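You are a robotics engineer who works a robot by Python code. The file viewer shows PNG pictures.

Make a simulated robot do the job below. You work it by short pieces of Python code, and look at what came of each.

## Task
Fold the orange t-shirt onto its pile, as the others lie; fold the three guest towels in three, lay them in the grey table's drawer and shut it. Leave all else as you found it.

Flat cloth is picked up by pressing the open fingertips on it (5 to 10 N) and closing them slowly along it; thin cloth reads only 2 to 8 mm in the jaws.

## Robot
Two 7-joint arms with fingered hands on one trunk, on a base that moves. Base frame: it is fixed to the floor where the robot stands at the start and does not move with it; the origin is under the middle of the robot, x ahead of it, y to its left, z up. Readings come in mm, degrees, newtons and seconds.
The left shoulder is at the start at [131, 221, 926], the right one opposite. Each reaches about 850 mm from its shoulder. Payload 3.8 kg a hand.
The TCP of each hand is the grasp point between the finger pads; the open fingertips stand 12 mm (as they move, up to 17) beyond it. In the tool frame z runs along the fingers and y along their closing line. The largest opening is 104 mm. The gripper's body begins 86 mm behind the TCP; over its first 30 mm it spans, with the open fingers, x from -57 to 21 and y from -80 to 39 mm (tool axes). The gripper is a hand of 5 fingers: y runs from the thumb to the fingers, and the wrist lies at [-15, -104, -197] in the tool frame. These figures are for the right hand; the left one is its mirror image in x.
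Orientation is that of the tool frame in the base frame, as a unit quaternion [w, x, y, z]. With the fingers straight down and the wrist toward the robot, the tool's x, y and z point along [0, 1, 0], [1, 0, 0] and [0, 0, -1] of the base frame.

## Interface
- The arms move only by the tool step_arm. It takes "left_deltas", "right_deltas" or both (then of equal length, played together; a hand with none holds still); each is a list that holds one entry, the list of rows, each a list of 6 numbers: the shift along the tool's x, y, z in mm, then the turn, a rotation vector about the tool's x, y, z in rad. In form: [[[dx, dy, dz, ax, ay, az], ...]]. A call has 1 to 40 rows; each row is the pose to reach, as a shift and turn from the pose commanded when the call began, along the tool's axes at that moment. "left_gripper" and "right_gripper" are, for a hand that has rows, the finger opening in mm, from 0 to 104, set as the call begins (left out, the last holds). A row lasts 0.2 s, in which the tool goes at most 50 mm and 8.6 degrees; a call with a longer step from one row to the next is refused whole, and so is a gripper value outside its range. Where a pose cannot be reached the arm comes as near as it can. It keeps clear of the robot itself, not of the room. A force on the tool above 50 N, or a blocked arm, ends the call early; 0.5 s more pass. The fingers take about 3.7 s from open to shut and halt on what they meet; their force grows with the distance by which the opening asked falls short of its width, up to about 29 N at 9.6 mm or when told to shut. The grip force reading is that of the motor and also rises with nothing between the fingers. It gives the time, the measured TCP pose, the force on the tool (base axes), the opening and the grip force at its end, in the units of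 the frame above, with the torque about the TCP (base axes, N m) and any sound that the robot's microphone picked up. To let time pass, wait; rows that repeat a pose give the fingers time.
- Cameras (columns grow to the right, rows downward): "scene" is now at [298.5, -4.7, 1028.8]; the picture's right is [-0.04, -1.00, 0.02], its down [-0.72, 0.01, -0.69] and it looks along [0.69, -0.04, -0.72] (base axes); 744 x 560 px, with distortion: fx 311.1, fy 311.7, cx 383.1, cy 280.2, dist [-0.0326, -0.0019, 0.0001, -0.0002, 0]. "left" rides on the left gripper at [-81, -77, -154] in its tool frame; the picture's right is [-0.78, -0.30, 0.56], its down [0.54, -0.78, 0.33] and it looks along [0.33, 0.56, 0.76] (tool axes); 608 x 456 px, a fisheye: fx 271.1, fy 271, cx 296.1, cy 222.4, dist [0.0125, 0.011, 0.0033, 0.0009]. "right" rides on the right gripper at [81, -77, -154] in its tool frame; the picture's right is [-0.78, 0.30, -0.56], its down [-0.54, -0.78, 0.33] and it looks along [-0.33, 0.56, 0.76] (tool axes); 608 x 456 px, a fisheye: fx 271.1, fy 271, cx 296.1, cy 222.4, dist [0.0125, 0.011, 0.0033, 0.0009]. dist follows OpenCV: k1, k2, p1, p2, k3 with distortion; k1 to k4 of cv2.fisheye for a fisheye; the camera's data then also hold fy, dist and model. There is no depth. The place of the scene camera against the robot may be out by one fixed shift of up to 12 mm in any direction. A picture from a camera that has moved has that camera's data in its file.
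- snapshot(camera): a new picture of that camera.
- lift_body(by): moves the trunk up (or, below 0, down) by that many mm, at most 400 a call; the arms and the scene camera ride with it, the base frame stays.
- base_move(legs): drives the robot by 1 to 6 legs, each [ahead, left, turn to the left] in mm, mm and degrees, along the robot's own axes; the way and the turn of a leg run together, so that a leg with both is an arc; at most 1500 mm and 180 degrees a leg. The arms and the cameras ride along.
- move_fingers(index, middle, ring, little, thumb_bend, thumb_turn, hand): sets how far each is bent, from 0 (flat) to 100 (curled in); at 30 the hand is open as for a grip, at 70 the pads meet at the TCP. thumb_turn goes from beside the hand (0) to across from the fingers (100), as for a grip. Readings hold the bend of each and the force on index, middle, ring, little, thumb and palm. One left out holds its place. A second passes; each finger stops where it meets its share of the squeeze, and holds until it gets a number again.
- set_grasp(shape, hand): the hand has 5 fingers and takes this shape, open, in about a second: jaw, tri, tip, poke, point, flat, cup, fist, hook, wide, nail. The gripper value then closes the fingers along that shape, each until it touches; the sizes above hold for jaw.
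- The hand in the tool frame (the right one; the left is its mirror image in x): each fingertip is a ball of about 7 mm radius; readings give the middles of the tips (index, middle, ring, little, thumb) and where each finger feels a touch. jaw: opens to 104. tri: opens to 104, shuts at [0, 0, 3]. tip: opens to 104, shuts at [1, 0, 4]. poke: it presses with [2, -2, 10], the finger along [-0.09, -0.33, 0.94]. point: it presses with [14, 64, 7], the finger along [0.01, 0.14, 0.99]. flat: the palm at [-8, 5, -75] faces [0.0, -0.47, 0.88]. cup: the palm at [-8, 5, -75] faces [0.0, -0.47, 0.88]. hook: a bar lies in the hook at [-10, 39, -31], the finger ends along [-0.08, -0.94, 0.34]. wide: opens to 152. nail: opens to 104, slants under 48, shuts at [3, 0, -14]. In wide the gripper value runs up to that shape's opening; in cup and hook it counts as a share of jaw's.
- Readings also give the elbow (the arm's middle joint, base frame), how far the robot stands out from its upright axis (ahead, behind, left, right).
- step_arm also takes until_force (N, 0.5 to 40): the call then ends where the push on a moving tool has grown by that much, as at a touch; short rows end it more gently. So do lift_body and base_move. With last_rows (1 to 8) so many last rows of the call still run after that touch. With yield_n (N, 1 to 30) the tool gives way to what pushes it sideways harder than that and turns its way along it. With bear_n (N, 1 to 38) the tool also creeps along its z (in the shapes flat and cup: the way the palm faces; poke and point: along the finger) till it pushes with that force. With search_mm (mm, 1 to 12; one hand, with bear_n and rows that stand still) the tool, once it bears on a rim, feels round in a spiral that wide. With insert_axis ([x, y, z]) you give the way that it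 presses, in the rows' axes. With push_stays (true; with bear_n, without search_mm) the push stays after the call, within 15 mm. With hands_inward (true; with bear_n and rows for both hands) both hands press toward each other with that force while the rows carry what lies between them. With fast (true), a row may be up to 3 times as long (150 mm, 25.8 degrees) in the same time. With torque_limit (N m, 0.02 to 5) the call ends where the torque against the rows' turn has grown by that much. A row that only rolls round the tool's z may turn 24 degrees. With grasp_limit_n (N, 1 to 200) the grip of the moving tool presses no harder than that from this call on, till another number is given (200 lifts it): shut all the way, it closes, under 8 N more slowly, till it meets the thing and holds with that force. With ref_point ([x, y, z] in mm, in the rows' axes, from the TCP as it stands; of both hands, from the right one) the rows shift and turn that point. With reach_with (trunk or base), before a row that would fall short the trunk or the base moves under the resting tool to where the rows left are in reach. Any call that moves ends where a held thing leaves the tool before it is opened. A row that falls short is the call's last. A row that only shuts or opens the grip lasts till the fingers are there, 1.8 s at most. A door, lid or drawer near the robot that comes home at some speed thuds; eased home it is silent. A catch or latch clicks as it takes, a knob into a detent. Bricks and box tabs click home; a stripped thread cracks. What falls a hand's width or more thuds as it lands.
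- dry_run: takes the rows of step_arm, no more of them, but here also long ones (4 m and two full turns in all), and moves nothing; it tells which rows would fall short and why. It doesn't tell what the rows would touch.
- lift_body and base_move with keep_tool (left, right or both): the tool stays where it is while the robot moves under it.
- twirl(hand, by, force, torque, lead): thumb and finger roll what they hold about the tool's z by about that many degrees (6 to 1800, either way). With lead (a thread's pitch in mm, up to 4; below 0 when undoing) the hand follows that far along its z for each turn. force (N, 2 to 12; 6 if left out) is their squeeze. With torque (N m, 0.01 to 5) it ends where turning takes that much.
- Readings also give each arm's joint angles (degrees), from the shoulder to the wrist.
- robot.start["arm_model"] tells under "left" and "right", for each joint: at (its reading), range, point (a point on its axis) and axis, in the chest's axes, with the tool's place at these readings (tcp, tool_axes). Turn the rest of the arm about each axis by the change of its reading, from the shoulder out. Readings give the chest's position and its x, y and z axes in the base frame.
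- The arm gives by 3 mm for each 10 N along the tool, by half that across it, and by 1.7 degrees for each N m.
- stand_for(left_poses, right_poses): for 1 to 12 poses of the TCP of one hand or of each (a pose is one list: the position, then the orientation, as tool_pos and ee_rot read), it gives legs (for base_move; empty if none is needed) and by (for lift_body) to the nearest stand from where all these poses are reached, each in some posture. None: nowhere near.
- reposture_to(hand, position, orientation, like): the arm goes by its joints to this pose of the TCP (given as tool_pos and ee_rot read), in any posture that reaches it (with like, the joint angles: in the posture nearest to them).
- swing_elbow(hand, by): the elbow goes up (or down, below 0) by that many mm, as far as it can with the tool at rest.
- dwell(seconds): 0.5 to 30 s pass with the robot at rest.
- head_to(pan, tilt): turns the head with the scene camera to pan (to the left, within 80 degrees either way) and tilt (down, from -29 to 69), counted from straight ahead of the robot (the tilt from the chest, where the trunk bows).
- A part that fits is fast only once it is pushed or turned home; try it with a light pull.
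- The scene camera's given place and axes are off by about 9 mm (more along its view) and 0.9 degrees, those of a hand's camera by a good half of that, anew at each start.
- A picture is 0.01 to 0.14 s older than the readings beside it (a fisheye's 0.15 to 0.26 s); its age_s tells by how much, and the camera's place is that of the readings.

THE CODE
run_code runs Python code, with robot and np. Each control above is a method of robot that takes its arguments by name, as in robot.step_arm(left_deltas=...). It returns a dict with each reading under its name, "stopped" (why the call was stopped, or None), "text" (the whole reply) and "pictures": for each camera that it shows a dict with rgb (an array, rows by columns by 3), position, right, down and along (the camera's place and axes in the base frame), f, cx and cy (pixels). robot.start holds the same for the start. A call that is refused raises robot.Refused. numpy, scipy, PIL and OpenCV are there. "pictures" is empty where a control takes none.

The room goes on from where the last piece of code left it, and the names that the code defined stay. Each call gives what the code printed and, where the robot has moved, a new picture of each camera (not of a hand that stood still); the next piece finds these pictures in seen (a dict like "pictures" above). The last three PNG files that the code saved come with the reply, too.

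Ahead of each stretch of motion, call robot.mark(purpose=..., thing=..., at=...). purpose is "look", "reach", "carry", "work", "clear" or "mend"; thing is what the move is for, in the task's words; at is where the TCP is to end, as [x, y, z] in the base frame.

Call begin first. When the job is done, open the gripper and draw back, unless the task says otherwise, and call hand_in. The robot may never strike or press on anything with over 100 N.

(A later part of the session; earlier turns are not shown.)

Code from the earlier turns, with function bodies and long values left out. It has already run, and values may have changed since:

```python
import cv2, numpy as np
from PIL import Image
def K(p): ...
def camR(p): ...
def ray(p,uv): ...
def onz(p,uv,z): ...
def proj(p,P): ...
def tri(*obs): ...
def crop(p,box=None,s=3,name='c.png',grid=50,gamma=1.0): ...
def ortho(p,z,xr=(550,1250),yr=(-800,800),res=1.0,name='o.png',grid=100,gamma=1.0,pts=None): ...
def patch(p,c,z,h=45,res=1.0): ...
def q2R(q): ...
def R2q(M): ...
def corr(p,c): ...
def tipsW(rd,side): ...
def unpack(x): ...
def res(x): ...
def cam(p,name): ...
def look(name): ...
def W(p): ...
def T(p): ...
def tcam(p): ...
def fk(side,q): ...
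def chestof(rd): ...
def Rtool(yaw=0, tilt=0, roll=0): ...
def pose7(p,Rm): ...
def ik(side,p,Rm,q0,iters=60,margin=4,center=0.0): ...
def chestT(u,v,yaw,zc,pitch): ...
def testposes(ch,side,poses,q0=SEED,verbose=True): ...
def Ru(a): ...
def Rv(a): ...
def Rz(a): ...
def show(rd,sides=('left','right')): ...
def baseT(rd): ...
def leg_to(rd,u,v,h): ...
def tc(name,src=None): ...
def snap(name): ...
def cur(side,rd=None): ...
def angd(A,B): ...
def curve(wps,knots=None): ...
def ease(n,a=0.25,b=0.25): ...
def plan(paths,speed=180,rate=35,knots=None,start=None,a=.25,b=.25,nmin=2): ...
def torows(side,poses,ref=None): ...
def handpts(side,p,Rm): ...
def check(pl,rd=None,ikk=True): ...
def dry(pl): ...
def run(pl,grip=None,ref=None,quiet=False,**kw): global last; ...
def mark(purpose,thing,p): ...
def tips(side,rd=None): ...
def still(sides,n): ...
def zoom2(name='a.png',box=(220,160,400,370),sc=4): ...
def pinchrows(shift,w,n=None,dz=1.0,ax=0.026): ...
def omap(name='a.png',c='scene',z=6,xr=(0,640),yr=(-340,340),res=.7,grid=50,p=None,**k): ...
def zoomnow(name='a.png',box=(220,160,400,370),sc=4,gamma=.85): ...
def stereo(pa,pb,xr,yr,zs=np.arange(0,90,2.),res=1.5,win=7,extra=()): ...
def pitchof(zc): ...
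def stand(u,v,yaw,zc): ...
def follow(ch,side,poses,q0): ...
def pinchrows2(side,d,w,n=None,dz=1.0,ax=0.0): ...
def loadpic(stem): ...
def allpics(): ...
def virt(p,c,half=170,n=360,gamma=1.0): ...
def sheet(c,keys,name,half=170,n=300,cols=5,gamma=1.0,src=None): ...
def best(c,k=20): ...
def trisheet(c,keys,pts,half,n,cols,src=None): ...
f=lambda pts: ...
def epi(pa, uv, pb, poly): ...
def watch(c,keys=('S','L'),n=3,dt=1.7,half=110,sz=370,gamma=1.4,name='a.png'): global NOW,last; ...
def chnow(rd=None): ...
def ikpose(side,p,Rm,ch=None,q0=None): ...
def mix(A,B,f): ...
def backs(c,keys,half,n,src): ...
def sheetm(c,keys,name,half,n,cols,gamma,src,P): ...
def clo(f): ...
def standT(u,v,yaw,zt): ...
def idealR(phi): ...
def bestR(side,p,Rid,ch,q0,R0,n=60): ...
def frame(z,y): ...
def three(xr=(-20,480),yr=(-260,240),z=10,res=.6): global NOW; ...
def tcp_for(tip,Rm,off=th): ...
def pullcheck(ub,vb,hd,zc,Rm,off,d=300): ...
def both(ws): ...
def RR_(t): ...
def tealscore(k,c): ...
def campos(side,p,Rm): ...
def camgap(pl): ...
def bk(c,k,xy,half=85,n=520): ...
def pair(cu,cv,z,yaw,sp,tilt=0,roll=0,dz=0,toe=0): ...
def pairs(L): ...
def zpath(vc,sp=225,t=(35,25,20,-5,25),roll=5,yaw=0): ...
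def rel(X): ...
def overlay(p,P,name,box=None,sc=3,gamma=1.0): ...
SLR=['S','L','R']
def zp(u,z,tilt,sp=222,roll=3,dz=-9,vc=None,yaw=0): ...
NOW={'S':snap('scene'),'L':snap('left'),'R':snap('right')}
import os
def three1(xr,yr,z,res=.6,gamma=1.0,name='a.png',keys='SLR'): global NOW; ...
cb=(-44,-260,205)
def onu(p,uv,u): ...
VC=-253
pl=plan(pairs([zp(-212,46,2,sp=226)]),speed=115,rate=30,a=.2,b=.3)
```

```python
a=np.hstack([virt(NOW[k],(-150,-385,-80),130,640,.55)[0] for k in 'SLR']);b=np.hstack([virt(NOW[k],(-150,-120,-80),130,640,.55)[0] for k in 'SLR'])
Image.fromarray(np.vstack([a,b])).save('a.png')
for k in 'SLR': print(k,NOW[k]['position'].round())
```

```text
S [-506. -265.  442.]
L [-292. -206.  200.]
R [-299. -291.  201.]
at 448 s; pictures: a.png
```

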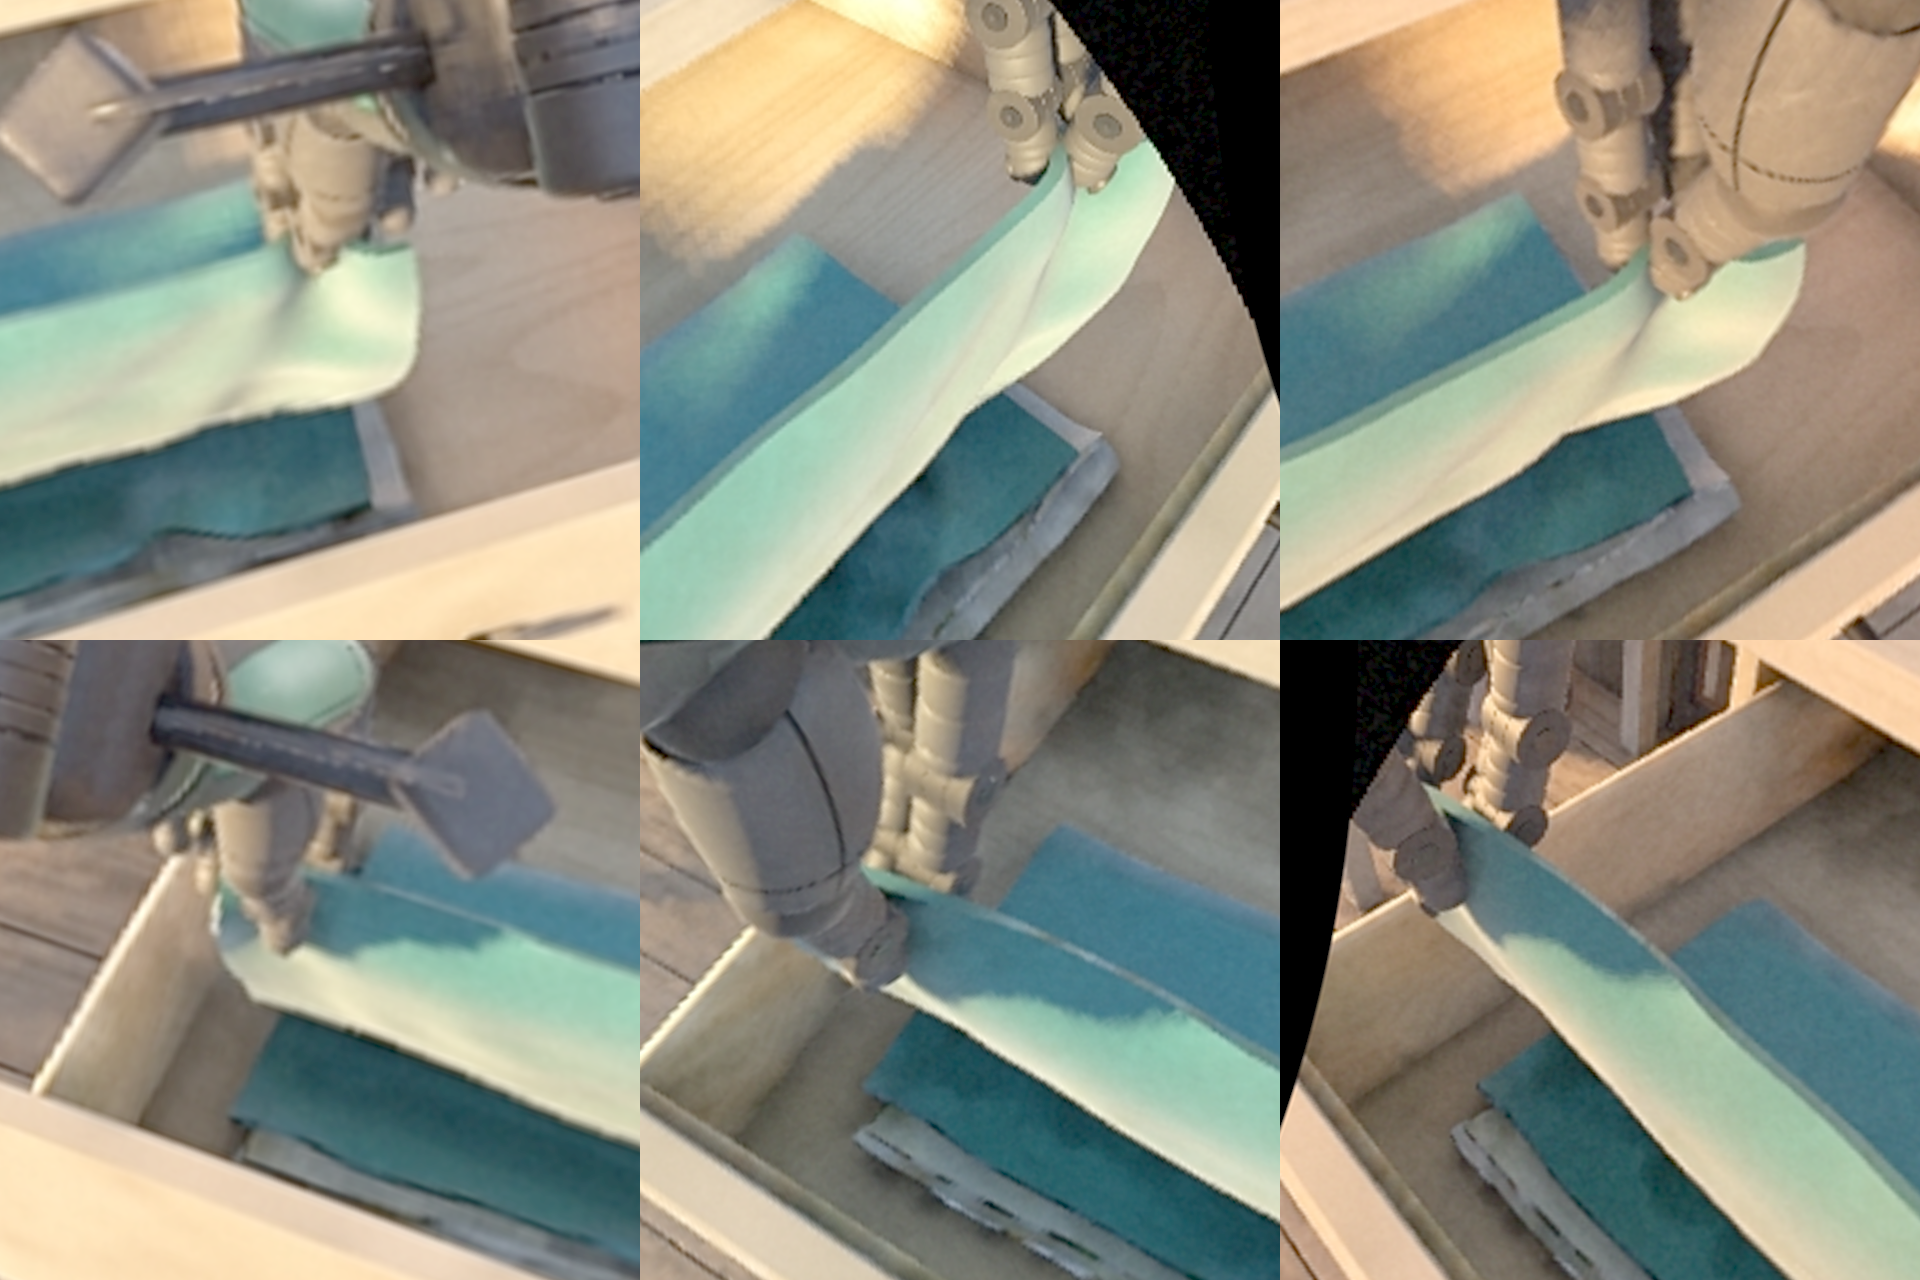

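```python
cR=(-150,-385,-80);cL=(-150,-120,-80)
print('farR',trisheet(cR,SLR,[(800,235),(1520,195)],130,640,3,NOW))
print('farL',trisheet(cL,SLR,[(388,190),(1060,186),(1752,258)],130,640,3,NOW))
print('nearR',trisheet(cR,SLR,[(370,508),(1079,451),(1692,492)],130,640,3,NOW))
print('nearL',trisheet(cL,SLR,[(230,472),(863,445),(1477,444)],130,640,3,NOW))
print('topR',trisheet(cR,SLR,[(415,245),(1805,240)],130,640,3,NOW))
bS=virt(NOW['S'],cR,130,640)[1];bR=virt(NOW['R'],cR,130,640)[1];bL=virt(NOW['L'],cR,130,640)[1]
poly=[bS(*q) for q in [(415,245),(420,290),(418,350),(400,385),(355,405)]]
for q in [(522,285),(500,320),(475,358),(430,388),(380,408)]: print('R',epi(NOW['R'],bR(*q),NOW['S'],poly))
for q in [(525,210),(480,285),(430,335),(375,378)]: print('L',epi(NOW['L'],bL(*q),NOW['S'],poly))
# silhouette rays in the u-z plane
for k,u_ in (('S',-158),('L',-164),('R',-173)):
    o=NOW[k]['position'];print(k,[round(o[0]+(u_-o[0])*(o[2]-z)/(o[2]+118)) for z in (0,-25,-50,-75,-100)])
```

```text
farR (array([ -29.8, -408.4, -130. ]), [4.1, 4.1])
farL (array([ -31.5, -107.5, -131.4]), [0.6, 4.9, 4.7])
nearR (array([-216.4, -385.3, -120.5]), [1.8, 4.1, 3.2])
nearL (array([-202.5, -101.1, -135.4]), [2.2, 2.6, 4.8])
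topR (array([-228.5, -389.3,   58.3]), [1.6, 1.6])
R (array([-231. , -391.4,   39.6]), [0.1, 0.1])
R (array([-226.5, -394.2,   14.8]), [0.1, 0.1])
R (array([-221.7, -395.3,  -14.1]), [0.0, 0.0])
R (array([-210.9, -391.1,  -47.2]), [0.1, 0.1])
R (array([-197.1, -382.8,  -75.1]), [1.2, 1.2])
L (array([-219.4, -397.1,   13.5]), [0.0, 0.0])
L (array([-207.9, -402.5,  -33.5]), [0.0, 0.0])
L (array([-190. , -405.6,  -79.1]), [0.0, 0.0])
L (array([-170.7, -397.9, -117.1]), [0.1, 0.1])
S [-231, -216, -200, -185, -169]
L [-211, -201, -191, -181, -171]
R [-220, -210, -200, -190, -180]
at 448 s; pictures: none, as the robot has not moved
```

```python
VC=-255
pl=plan(pairs([zp(-206,24,3,sp=227),zp(-170,-10,7,sp=227),zp(-125,-50,14,sp=227)]),speed=85,rate=30,a=.2,b=.3)
check(pl);print(camgap(pl))
mark('work','teal guest towel',(-125,VC,-50))
run(pl)
three1((-270,50),(-450,-60),-115,.6,.7)
```

```text
left rows 11 body zmin -23 ikerr 0 elbow zmin 245 qend [  74   49 -102  109    6  -58   97]
right rows 11 body zmin -14 ikerr 0 elbow zmin 252 qend [  79   43 -105  108    9  -59   98]
81.09756736769042
t 450.2 stopped None base [-22.3, -149.5, -5.3] trunk [-217.0, 240.0] chest [-647.6 -263.1  344.7] pitch 8.7 out [580.0, 390.0, 490.0, 470.0]
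  left [-125.3 -142.2  -54.2] F [-0.3  0.1 -0.3] w 0.0 g 29.0 ff [0.1, 0.1, 0.0, 0.0, 0.0, 0.0] q [  75   49 -102  109    7  -58   97] elb [-406  154  247]
  right [-124.8 -368.4  -45.6] F [-0.3  0.3  0.2] w 0.0 g 28.7 ff [0.0, 0.1, 0.1, 0.0, 0.0, 0.0] q [  78   43 -104  108    9  -59   97] elb [-401 -668  250]
   left off [-0.3 -0.7  0.3] ang 0.5
   right off [ 0.2  0.1 -0.1] ang 0.1
at 450 s; pictures: scene, right, left, a.png
```

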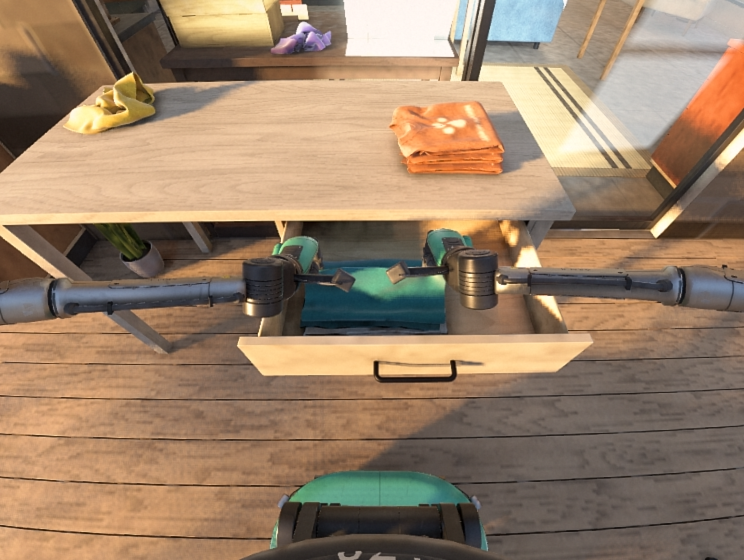

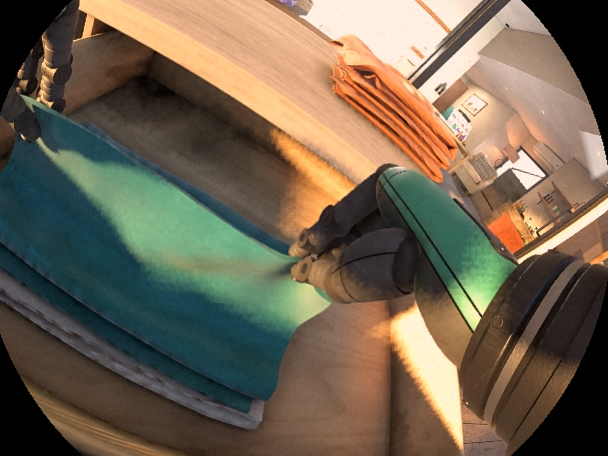

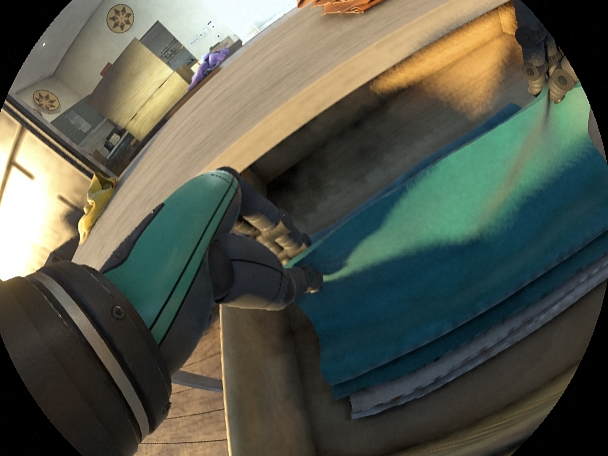

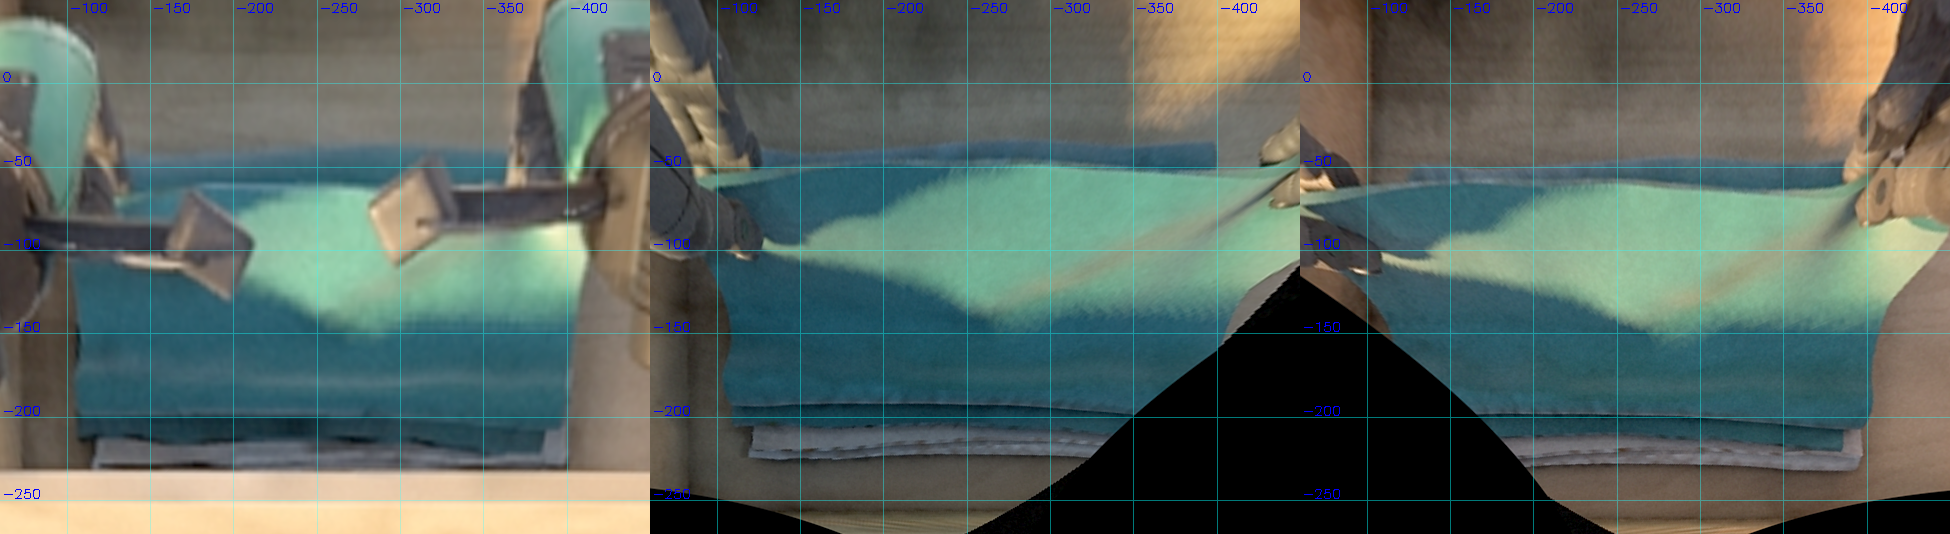

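```python
pl=plan(pairs([zp(-92,-78,12,sp=227,dz=-5),zp(-66,-97,10,sp=227,dz=-1)]),speed=60,rate=30,a=.25,b=.4)
check(pl)
for sd in pl:
    H=handpts(sd,*pl[sd][-1]);print(sd,H[H[:,2]>-45][:,0].max().round(),H[:,1].max().round())
mark('work','teal guest towel',(-66,VC,-97))
run(pl)
three1((-270,50),(-450,-60),-112,.6,.7)
zoomnow('b.png',gamma=.6)
```

```text
left rows 10 body zmin -60 ikerr 0 elbow zmin 234 qend [  75   39 -102   89   15  -47   92]
right rows 10 body zmin -59 ikerr 0 elbow zmin 235 qend [  77   33 -105   86   16  -47   93]
left -10.0 -66.0
right -10.0 -271.0
t 452.8 stopped None base [-22.3, -149.5, -5.3] trunk [-217.0, 240.0] chest [-647.5 -263.1  344.6] pitch 8.7 out [640.0, 390.0, 460.0, 430.0]
  left [ -65.8 -142.1  -97.6] F [-0.4  0.2  0. ] w 0.0 g 28.7 ff [0.0, 0.0, 0.1, 0.0, 0.0, 0.0] q [  75   39 -102   89   14  -48   93] elb [-379  113  233]
  right [ -66.2 -368.8  -97.1] F [-0.4  0.3 -0.2] w 0.0 g 29.2 ff [0.0, 0.0, 0.1, 0.0, 0.0, 0.0] q [  76   33 -104   86   16  -47   93] elb [-378 -626  234]
   left off [ 0.2 -0.6 -0.1] ang 0.5
   right off [-0.2 -0.3 -0.6] ang 0.2
at 453 s; pictures: scene, right, left, a.png, b.png
```

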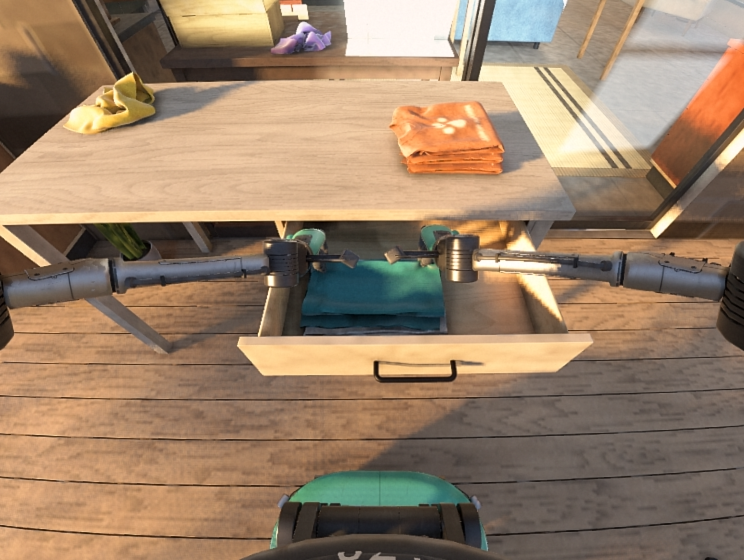

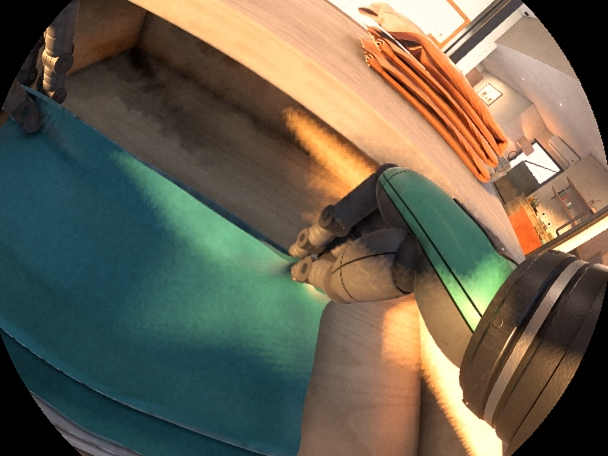

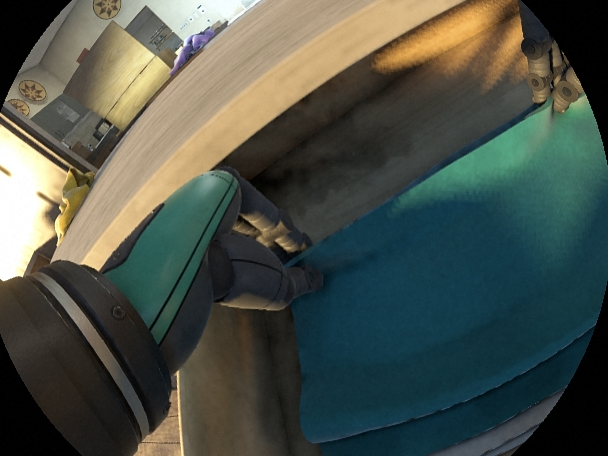

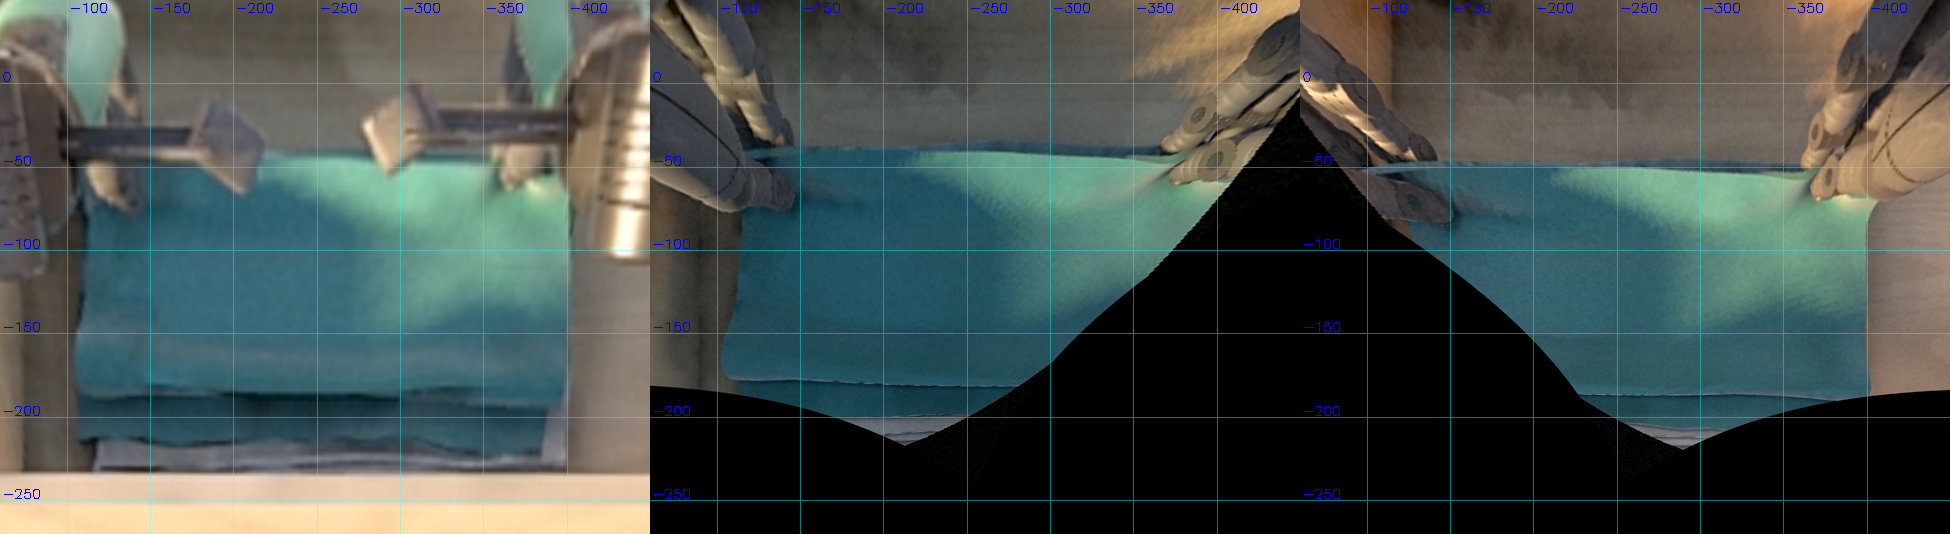

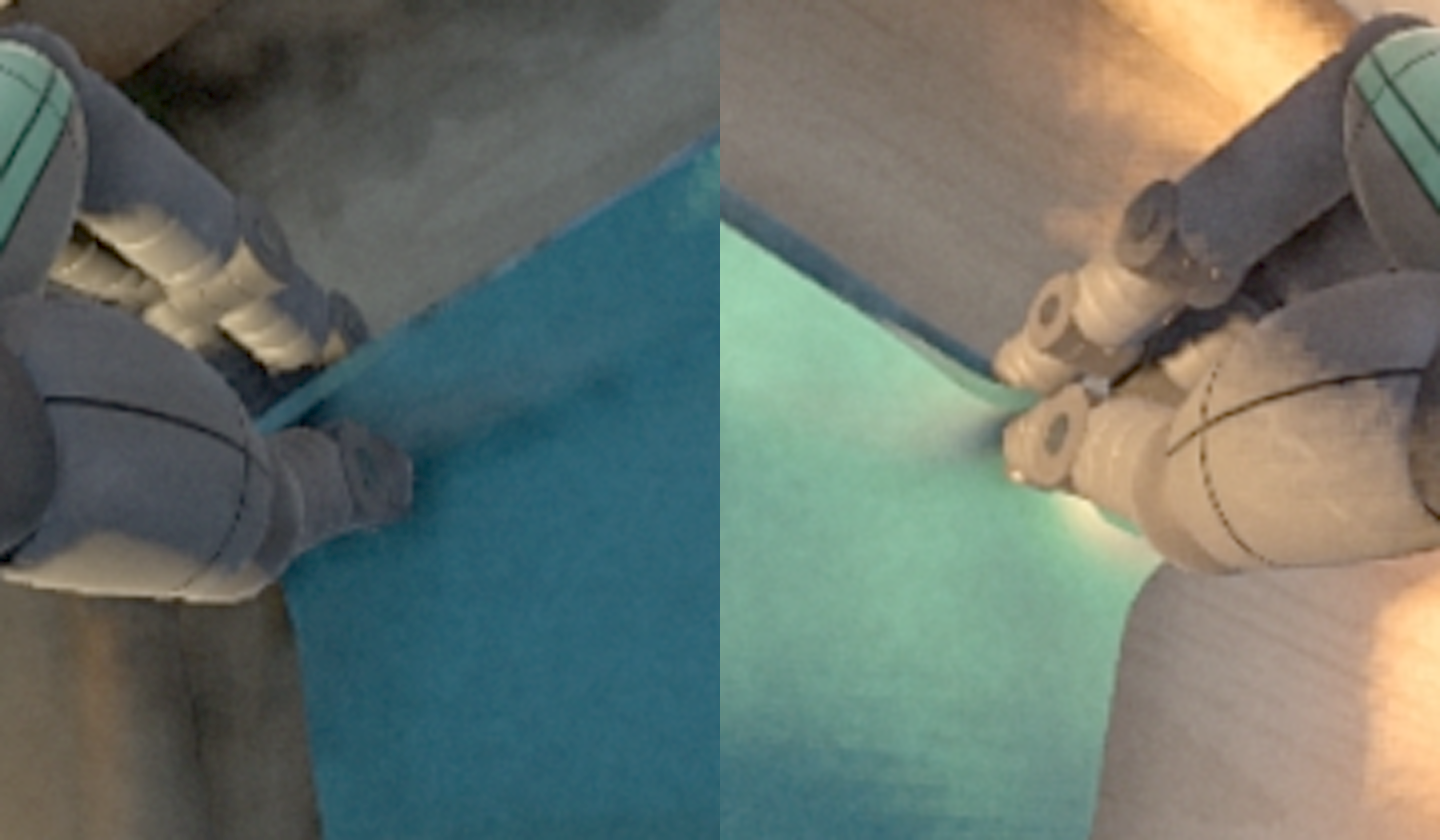

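```python
pl=plan(pairs([zp(-115,-45,8,sp=227,dz=-5),zp(-190,25,0,sp=227),zp(-250,52,-8,sp=227)]),speed=110,rate=30,a=.2,b=.4)
check(pl)
mark('mend','teal guest towel',(-250,VC,52))
run(pl)
three1((-270,50),(-450,-60),-118,.6,.7)
```

```text
left rows 16 body zmin -57 ikerr 0 elbow zmin 235 qend [ 90  60 -98 134  47 -74  84]
right rows 16 body zmin -56 ikerr 0 elbow zmin 235 qend [ 93  53 -98 132  50 -75  85]
t 456.4 stopped None base [-22.3, -149.5, -5.3] trunk [-217.0, 240.0] chest [-647.6 -263.2  344.8] pitch 8.7 out [470.0, 390.0, 520.0, 500.0]
  left [-249.4 -139.6   48.3] F [ 0.3 -0.2 -0.2] w 0.0 g 29.2 ff [0.0, 0.0, 0.0, 0.0, 0.1, 0.1] q [ 91  60 -98 134  48 -74  83] elb [-431  193  311]
  right [-250.  -368.2   58.1] F [-0.1  0.2 -0.3] w 0.0 g 28.8 ff [0.1, 0.0, 0.0, 0.0, 0.1, 0.1] q [ 94  53 -99 132  51 -75  85] elb [-420 -704  318]
   left off [0.6 1.9 0.8] ang 0.2
   right off [-0.   0.3  1.6] ang 0.4
at 457 s; pictures: scene, right, left, a.png
```

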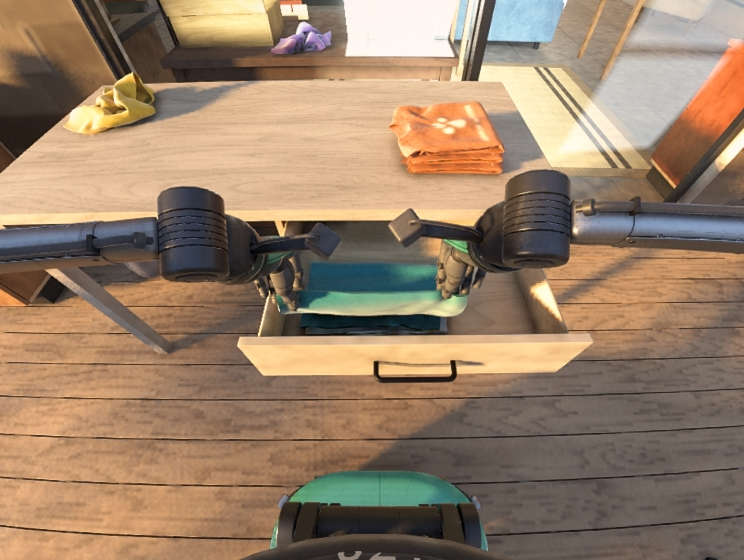

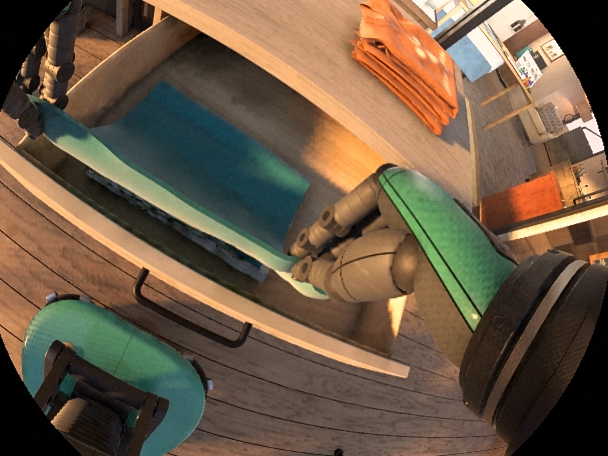

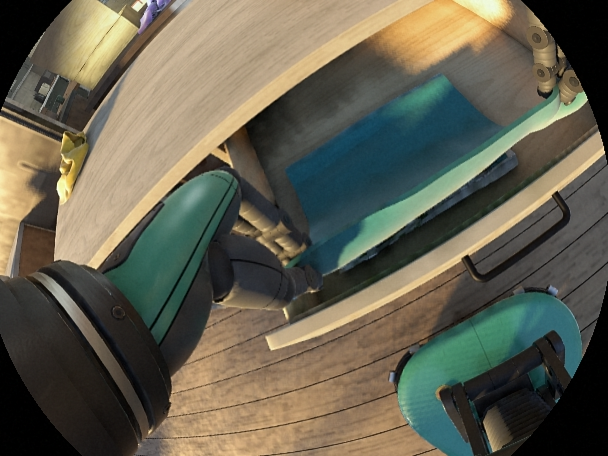

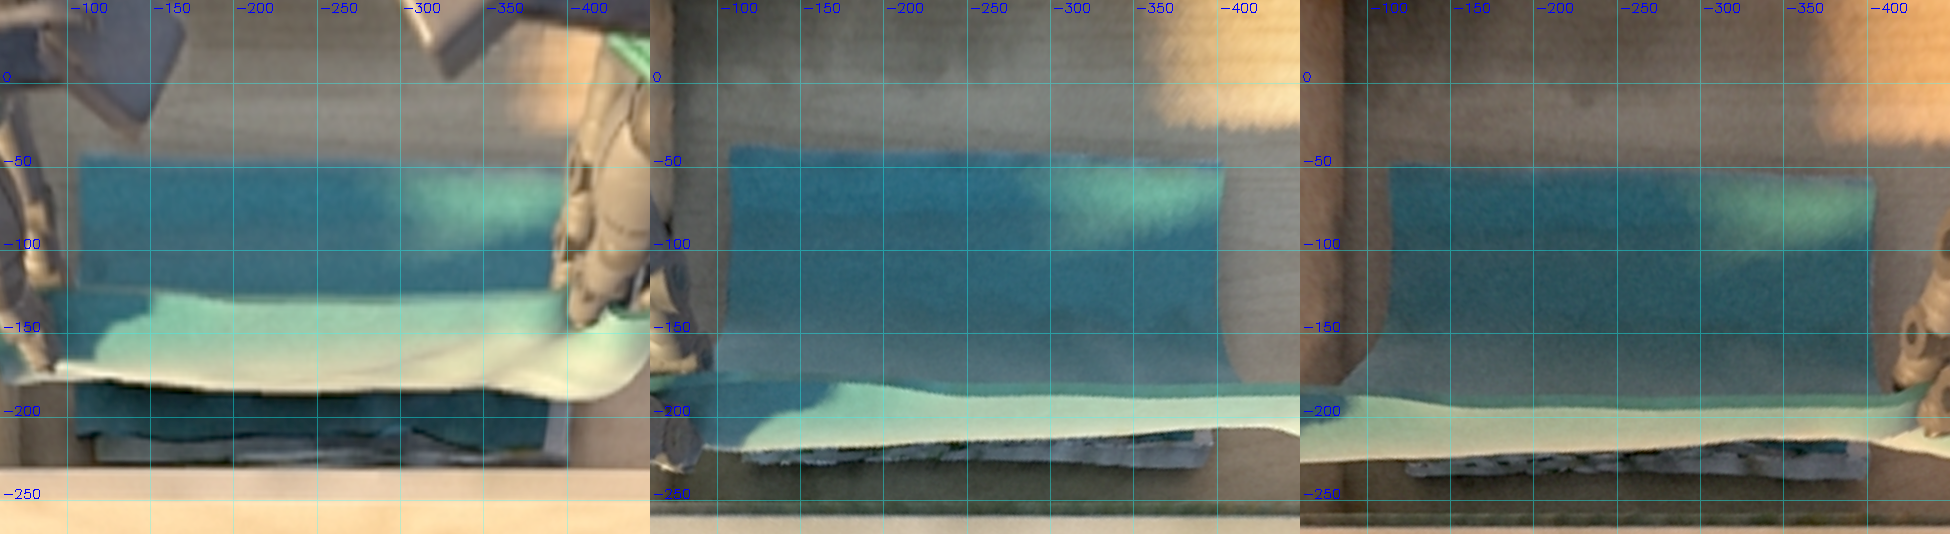

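```python
pl=plan(pairs([zp(-276,60,-11,sp=227,dz=-7,yaw=1.2)]),speed=50,rate=30,a=.3,b=.4)
check(pl)
mark('mend','teal guest towel',(-276,VC,60))
run(pl)
three1((-270,50),(-450,-60),-118,.6,.7)
```

```text
left rows 5 body zmin 86 ikerr 0 elbow zmin 311 qend [ 91  61 -98 138  51 -77  86]
right rows 5 body zmin 96 ikerr 0 elbow zmin 319 qend [ 95  55 -99 135  54 -76  84]
t 458.4 stopped None base [-22.3, -149.5, -5.3] trunk [-217.0, 240.0] chest [-647.7 -263.2  344.8] pitch 8.7 out [450.0, 390.0, 520.0, 500.0]
  left [-278.5 -141.7   56.4] F [ 0.1 -0.3 -0.4] w 0.0 g 28.7 ff [0.1, 0.1, 0.0, 0.0, 0.0, 0.0] q [ 91  61 -97 138  51 -77  86] elb [-435  197  313]
  right [-273.1 -368.6   63.5] F [-0.1  0.3 -0.3] w 0.0 g 29.2 ff [0.1, 0.1, 0.1, 0.0, 0.0, 0.0] q [ 94  54 -99 135  54 -77  84] elb [-425 -710  320]
   left off [-0.1 -0.1 -0.1] ang 0.2
   right off [ 0.5 -0.2  0. ] ang 0.3
at 459 s; pictures: scene, right, left, a.png
```

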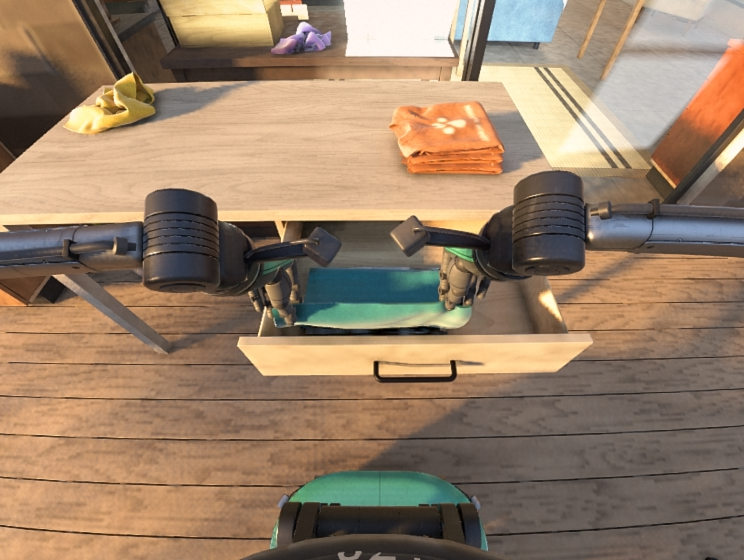

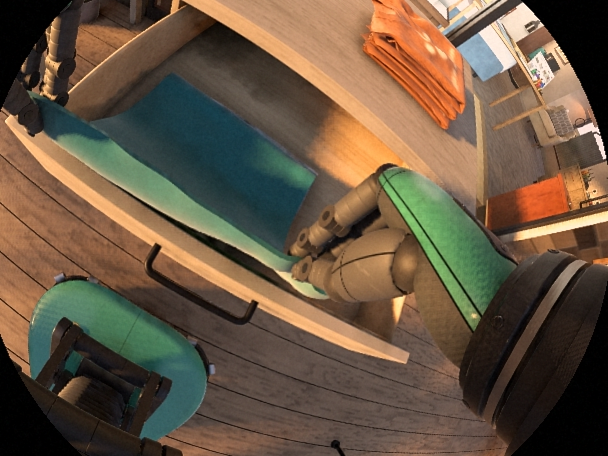

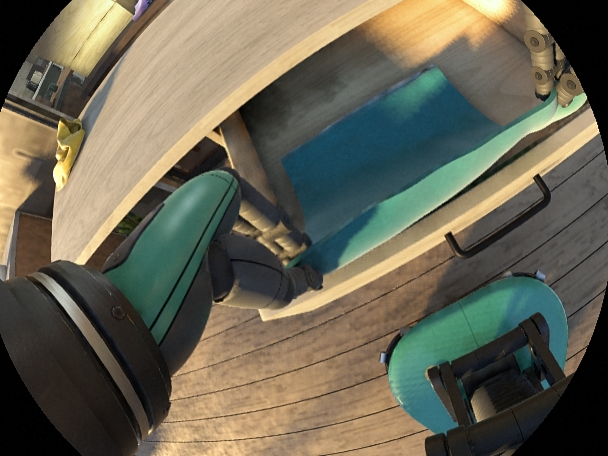

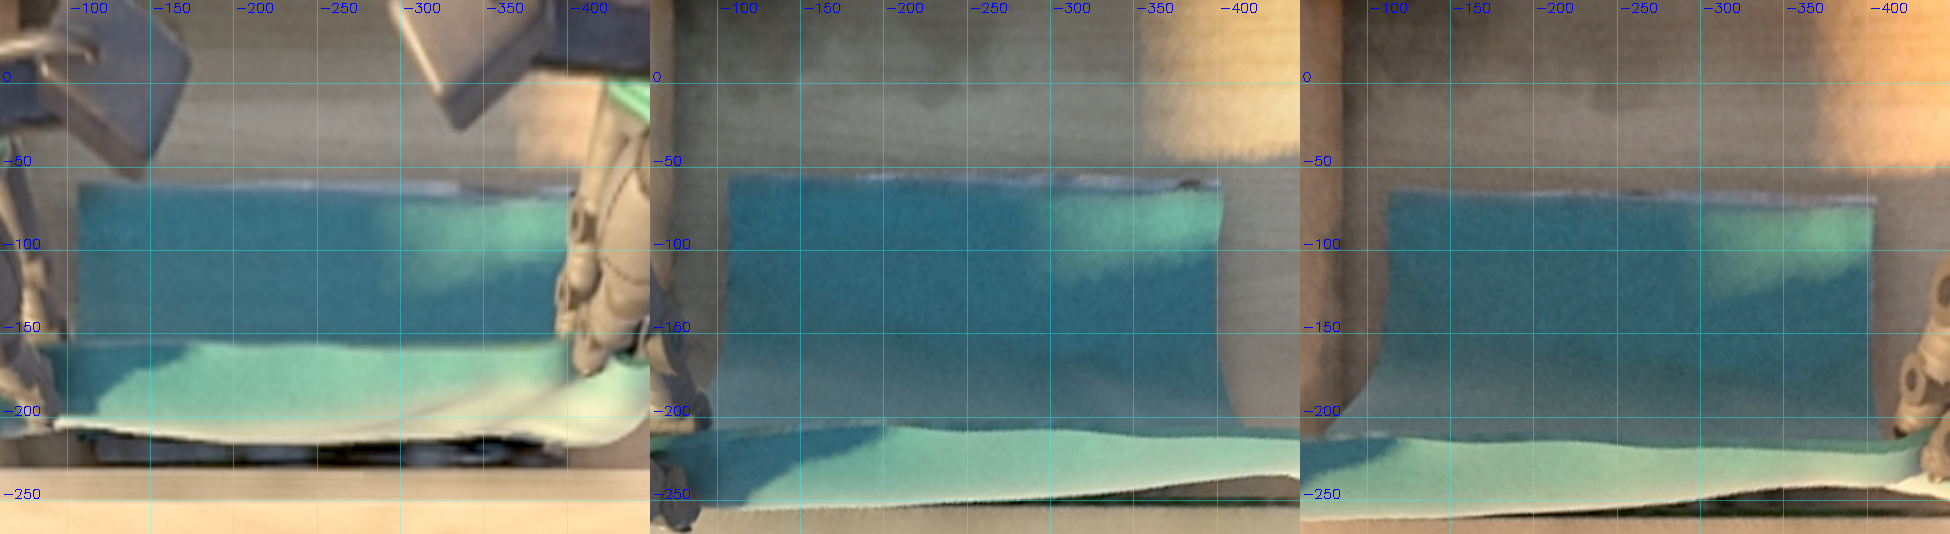

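```python
pl=plan(pairs([zp(-238,52,-4,sp=227,dz=-7),zp(-208,32,1,sp=227,dz=-7),zp(-168,-5,6,sp=227,dz=-7),zp(-120,-52,11,sp=227,dz=-6),zp(-80,-96,10,sp=227,dz=-2,yaw=-.6)]),speed=95,rate=30,a=.15,b=.3)
check(pl)
mark('work','teal guest towel',(-80,VC,-96))
run(pl)
three1((-270,50),(-450,-60),-115,.6,.7)
```

```text
left rows 18 body zmin -60 ikerr 0 elbow zmin 237 qend [  75   40 -104   92   14  -48   94]
right rows 18 body zmin -58 ikerr 0 elbow zmin 238 qend [  77   35 -106   90   15  -50   96]
t 463.2 stopped None base [-22.3, -149.5, -5.3] trunk [-217.0, 240.0] chest [-647.6 -263.1  344.8] pitch 8.7 out [620.0, 390.0, 460.0, 440.0]
  left [ -78.6 -141.3  -97.4] F [-0.4  0.1 -0.2] w 0.0 g 28.8 ff [0.0, 0.0, 0.0, 0.1, 0.1, 0.0] q [  75   40 -103   92   14  -48   94] elb [-383  121  236]
  right [ -81.4 -368.7  -95.8] F [-0.5  0.2 -0.1] w 0.0 g 29.1 ff [0.0, 0.0, 0.1, 0.0, 0.0, 0.1] q [  77   35 -105   90   15  -50   94] elb [-381 -632  237]
   left off [ 0.2  0.2 -0.4] ang 0.3
   right off [-0.2 -0.2 -0.8] ang 0.4
at 463 s; pictures: scene, right, left, a.png
```

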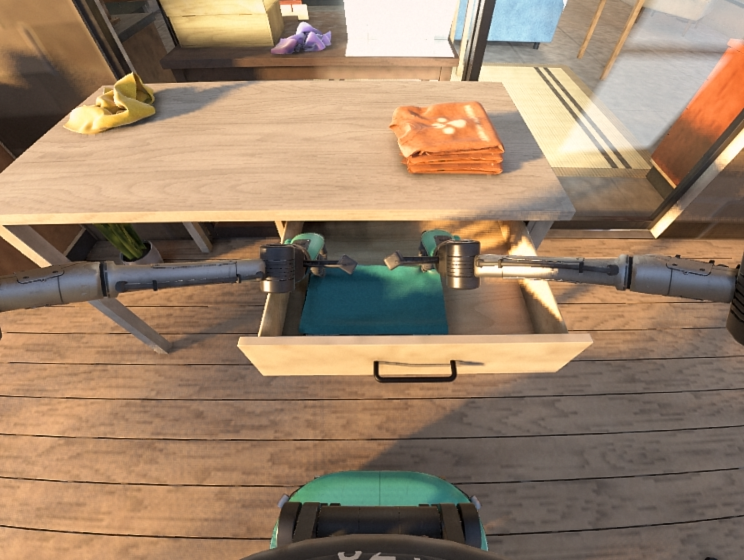

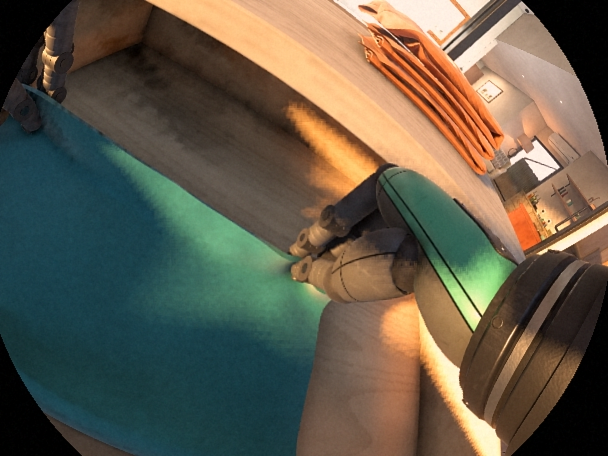

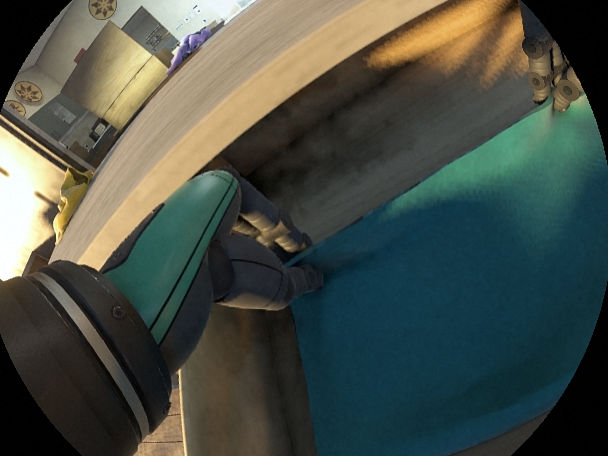

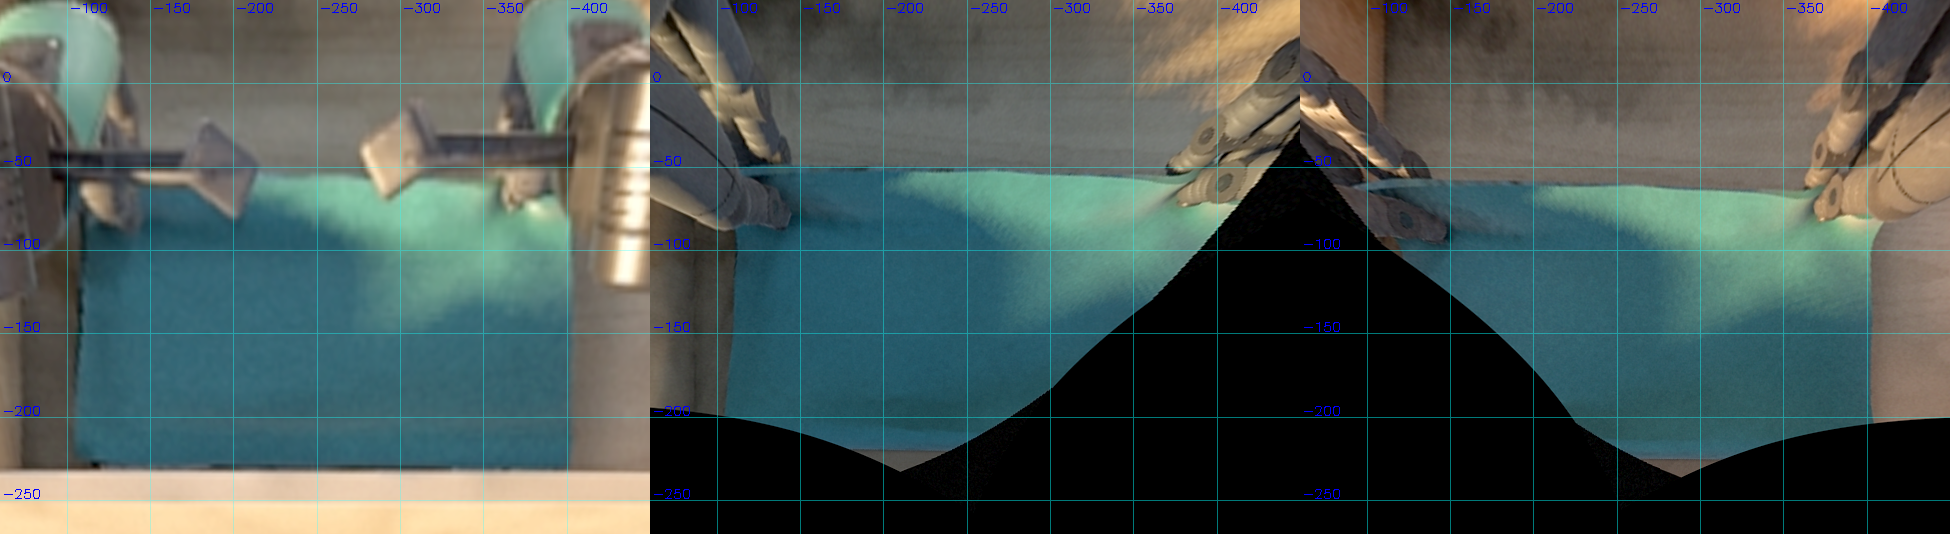

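```python
Z_=lambda u,z,t: zp(u,z,t,sp=229,dz=-1)
A=[(-79,-96,11),(-77,-96,13),(-73,-96,16),(-67,-96,19),(-60,-95,22),(-53,-92,25),(-48,-85,27),(-47,-72,27),(-51,-54,26),(-60,-32,23),(-74,-8,19),(-90,15,15),(-106,35,11),(-119,50,7),(-127,58,4),(-130,61,3)]
pl=pairs([Z_(*a) for a in A])
check(pl)
for sd in pl:
    print(sd,[int(max([-99]+list(H[(H[:,2]>-40)&(H[:,2]<10)][:,0]))) for H in [handpts(sd,*x) for x in pl[sd]]])
mark('clear','teal guest towel',(-130,VC,61))
run(pl,grip={'left':24,'right':24})
three1((-270,50),(-450,-60),-113,.6,.7)
```

```text
left rows 16 body zmin -76 ikerr 0 elbow zmin 210 qend [ 91  53 -96 117  41 -65  79]
right rows 16 body zmin -75 ikerr 0 elbow zmin 211 qend [ 93  47 -98 114  42 -66  80]
left [-24, -24, -23, -20, -17, -14, -11, -10, -27, -27, -41, -99, -99, -99, -99, -99]
right [-24, -24, -23, -20, -17, -14, -11, -10, -27, -27, -41, -99, -99, -99, -99, -99]
t 466.8 stopped None base [-22.3, -149.5, -5.3] trunk [-217.0, 240.0] chest [-647.6 -263.1  344.9] pitch 8.7 out [590.0, 390.0, 500.0, 480.0]
  left [-130.8 -141.    60.8] F [-0.2 -0.  -0.3] w 25.6 g 0.0 ff [0.0, 0.0, 0.0, 0.0, 0.0, 0.0] q [ 91  53 -97 117  41 -66  79] elb [-402  169  309]
  right [-131.  -369.7   62.3] F [-0.2  0.1 -0.1] w 26.2 g 0.0 ff [0.0, 0.0, 0.0, 0.1, 0.0, 0.0] q [ 93  47 -99 115  41 -66  81] elb [-397 -682  314]
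   left off [-0.8 -0.5  0.3] ang 0.4
   right off [-1.  -0.2  0.8] ang 0.5
at 467 s; pictures: scene, right, left, a.png
```

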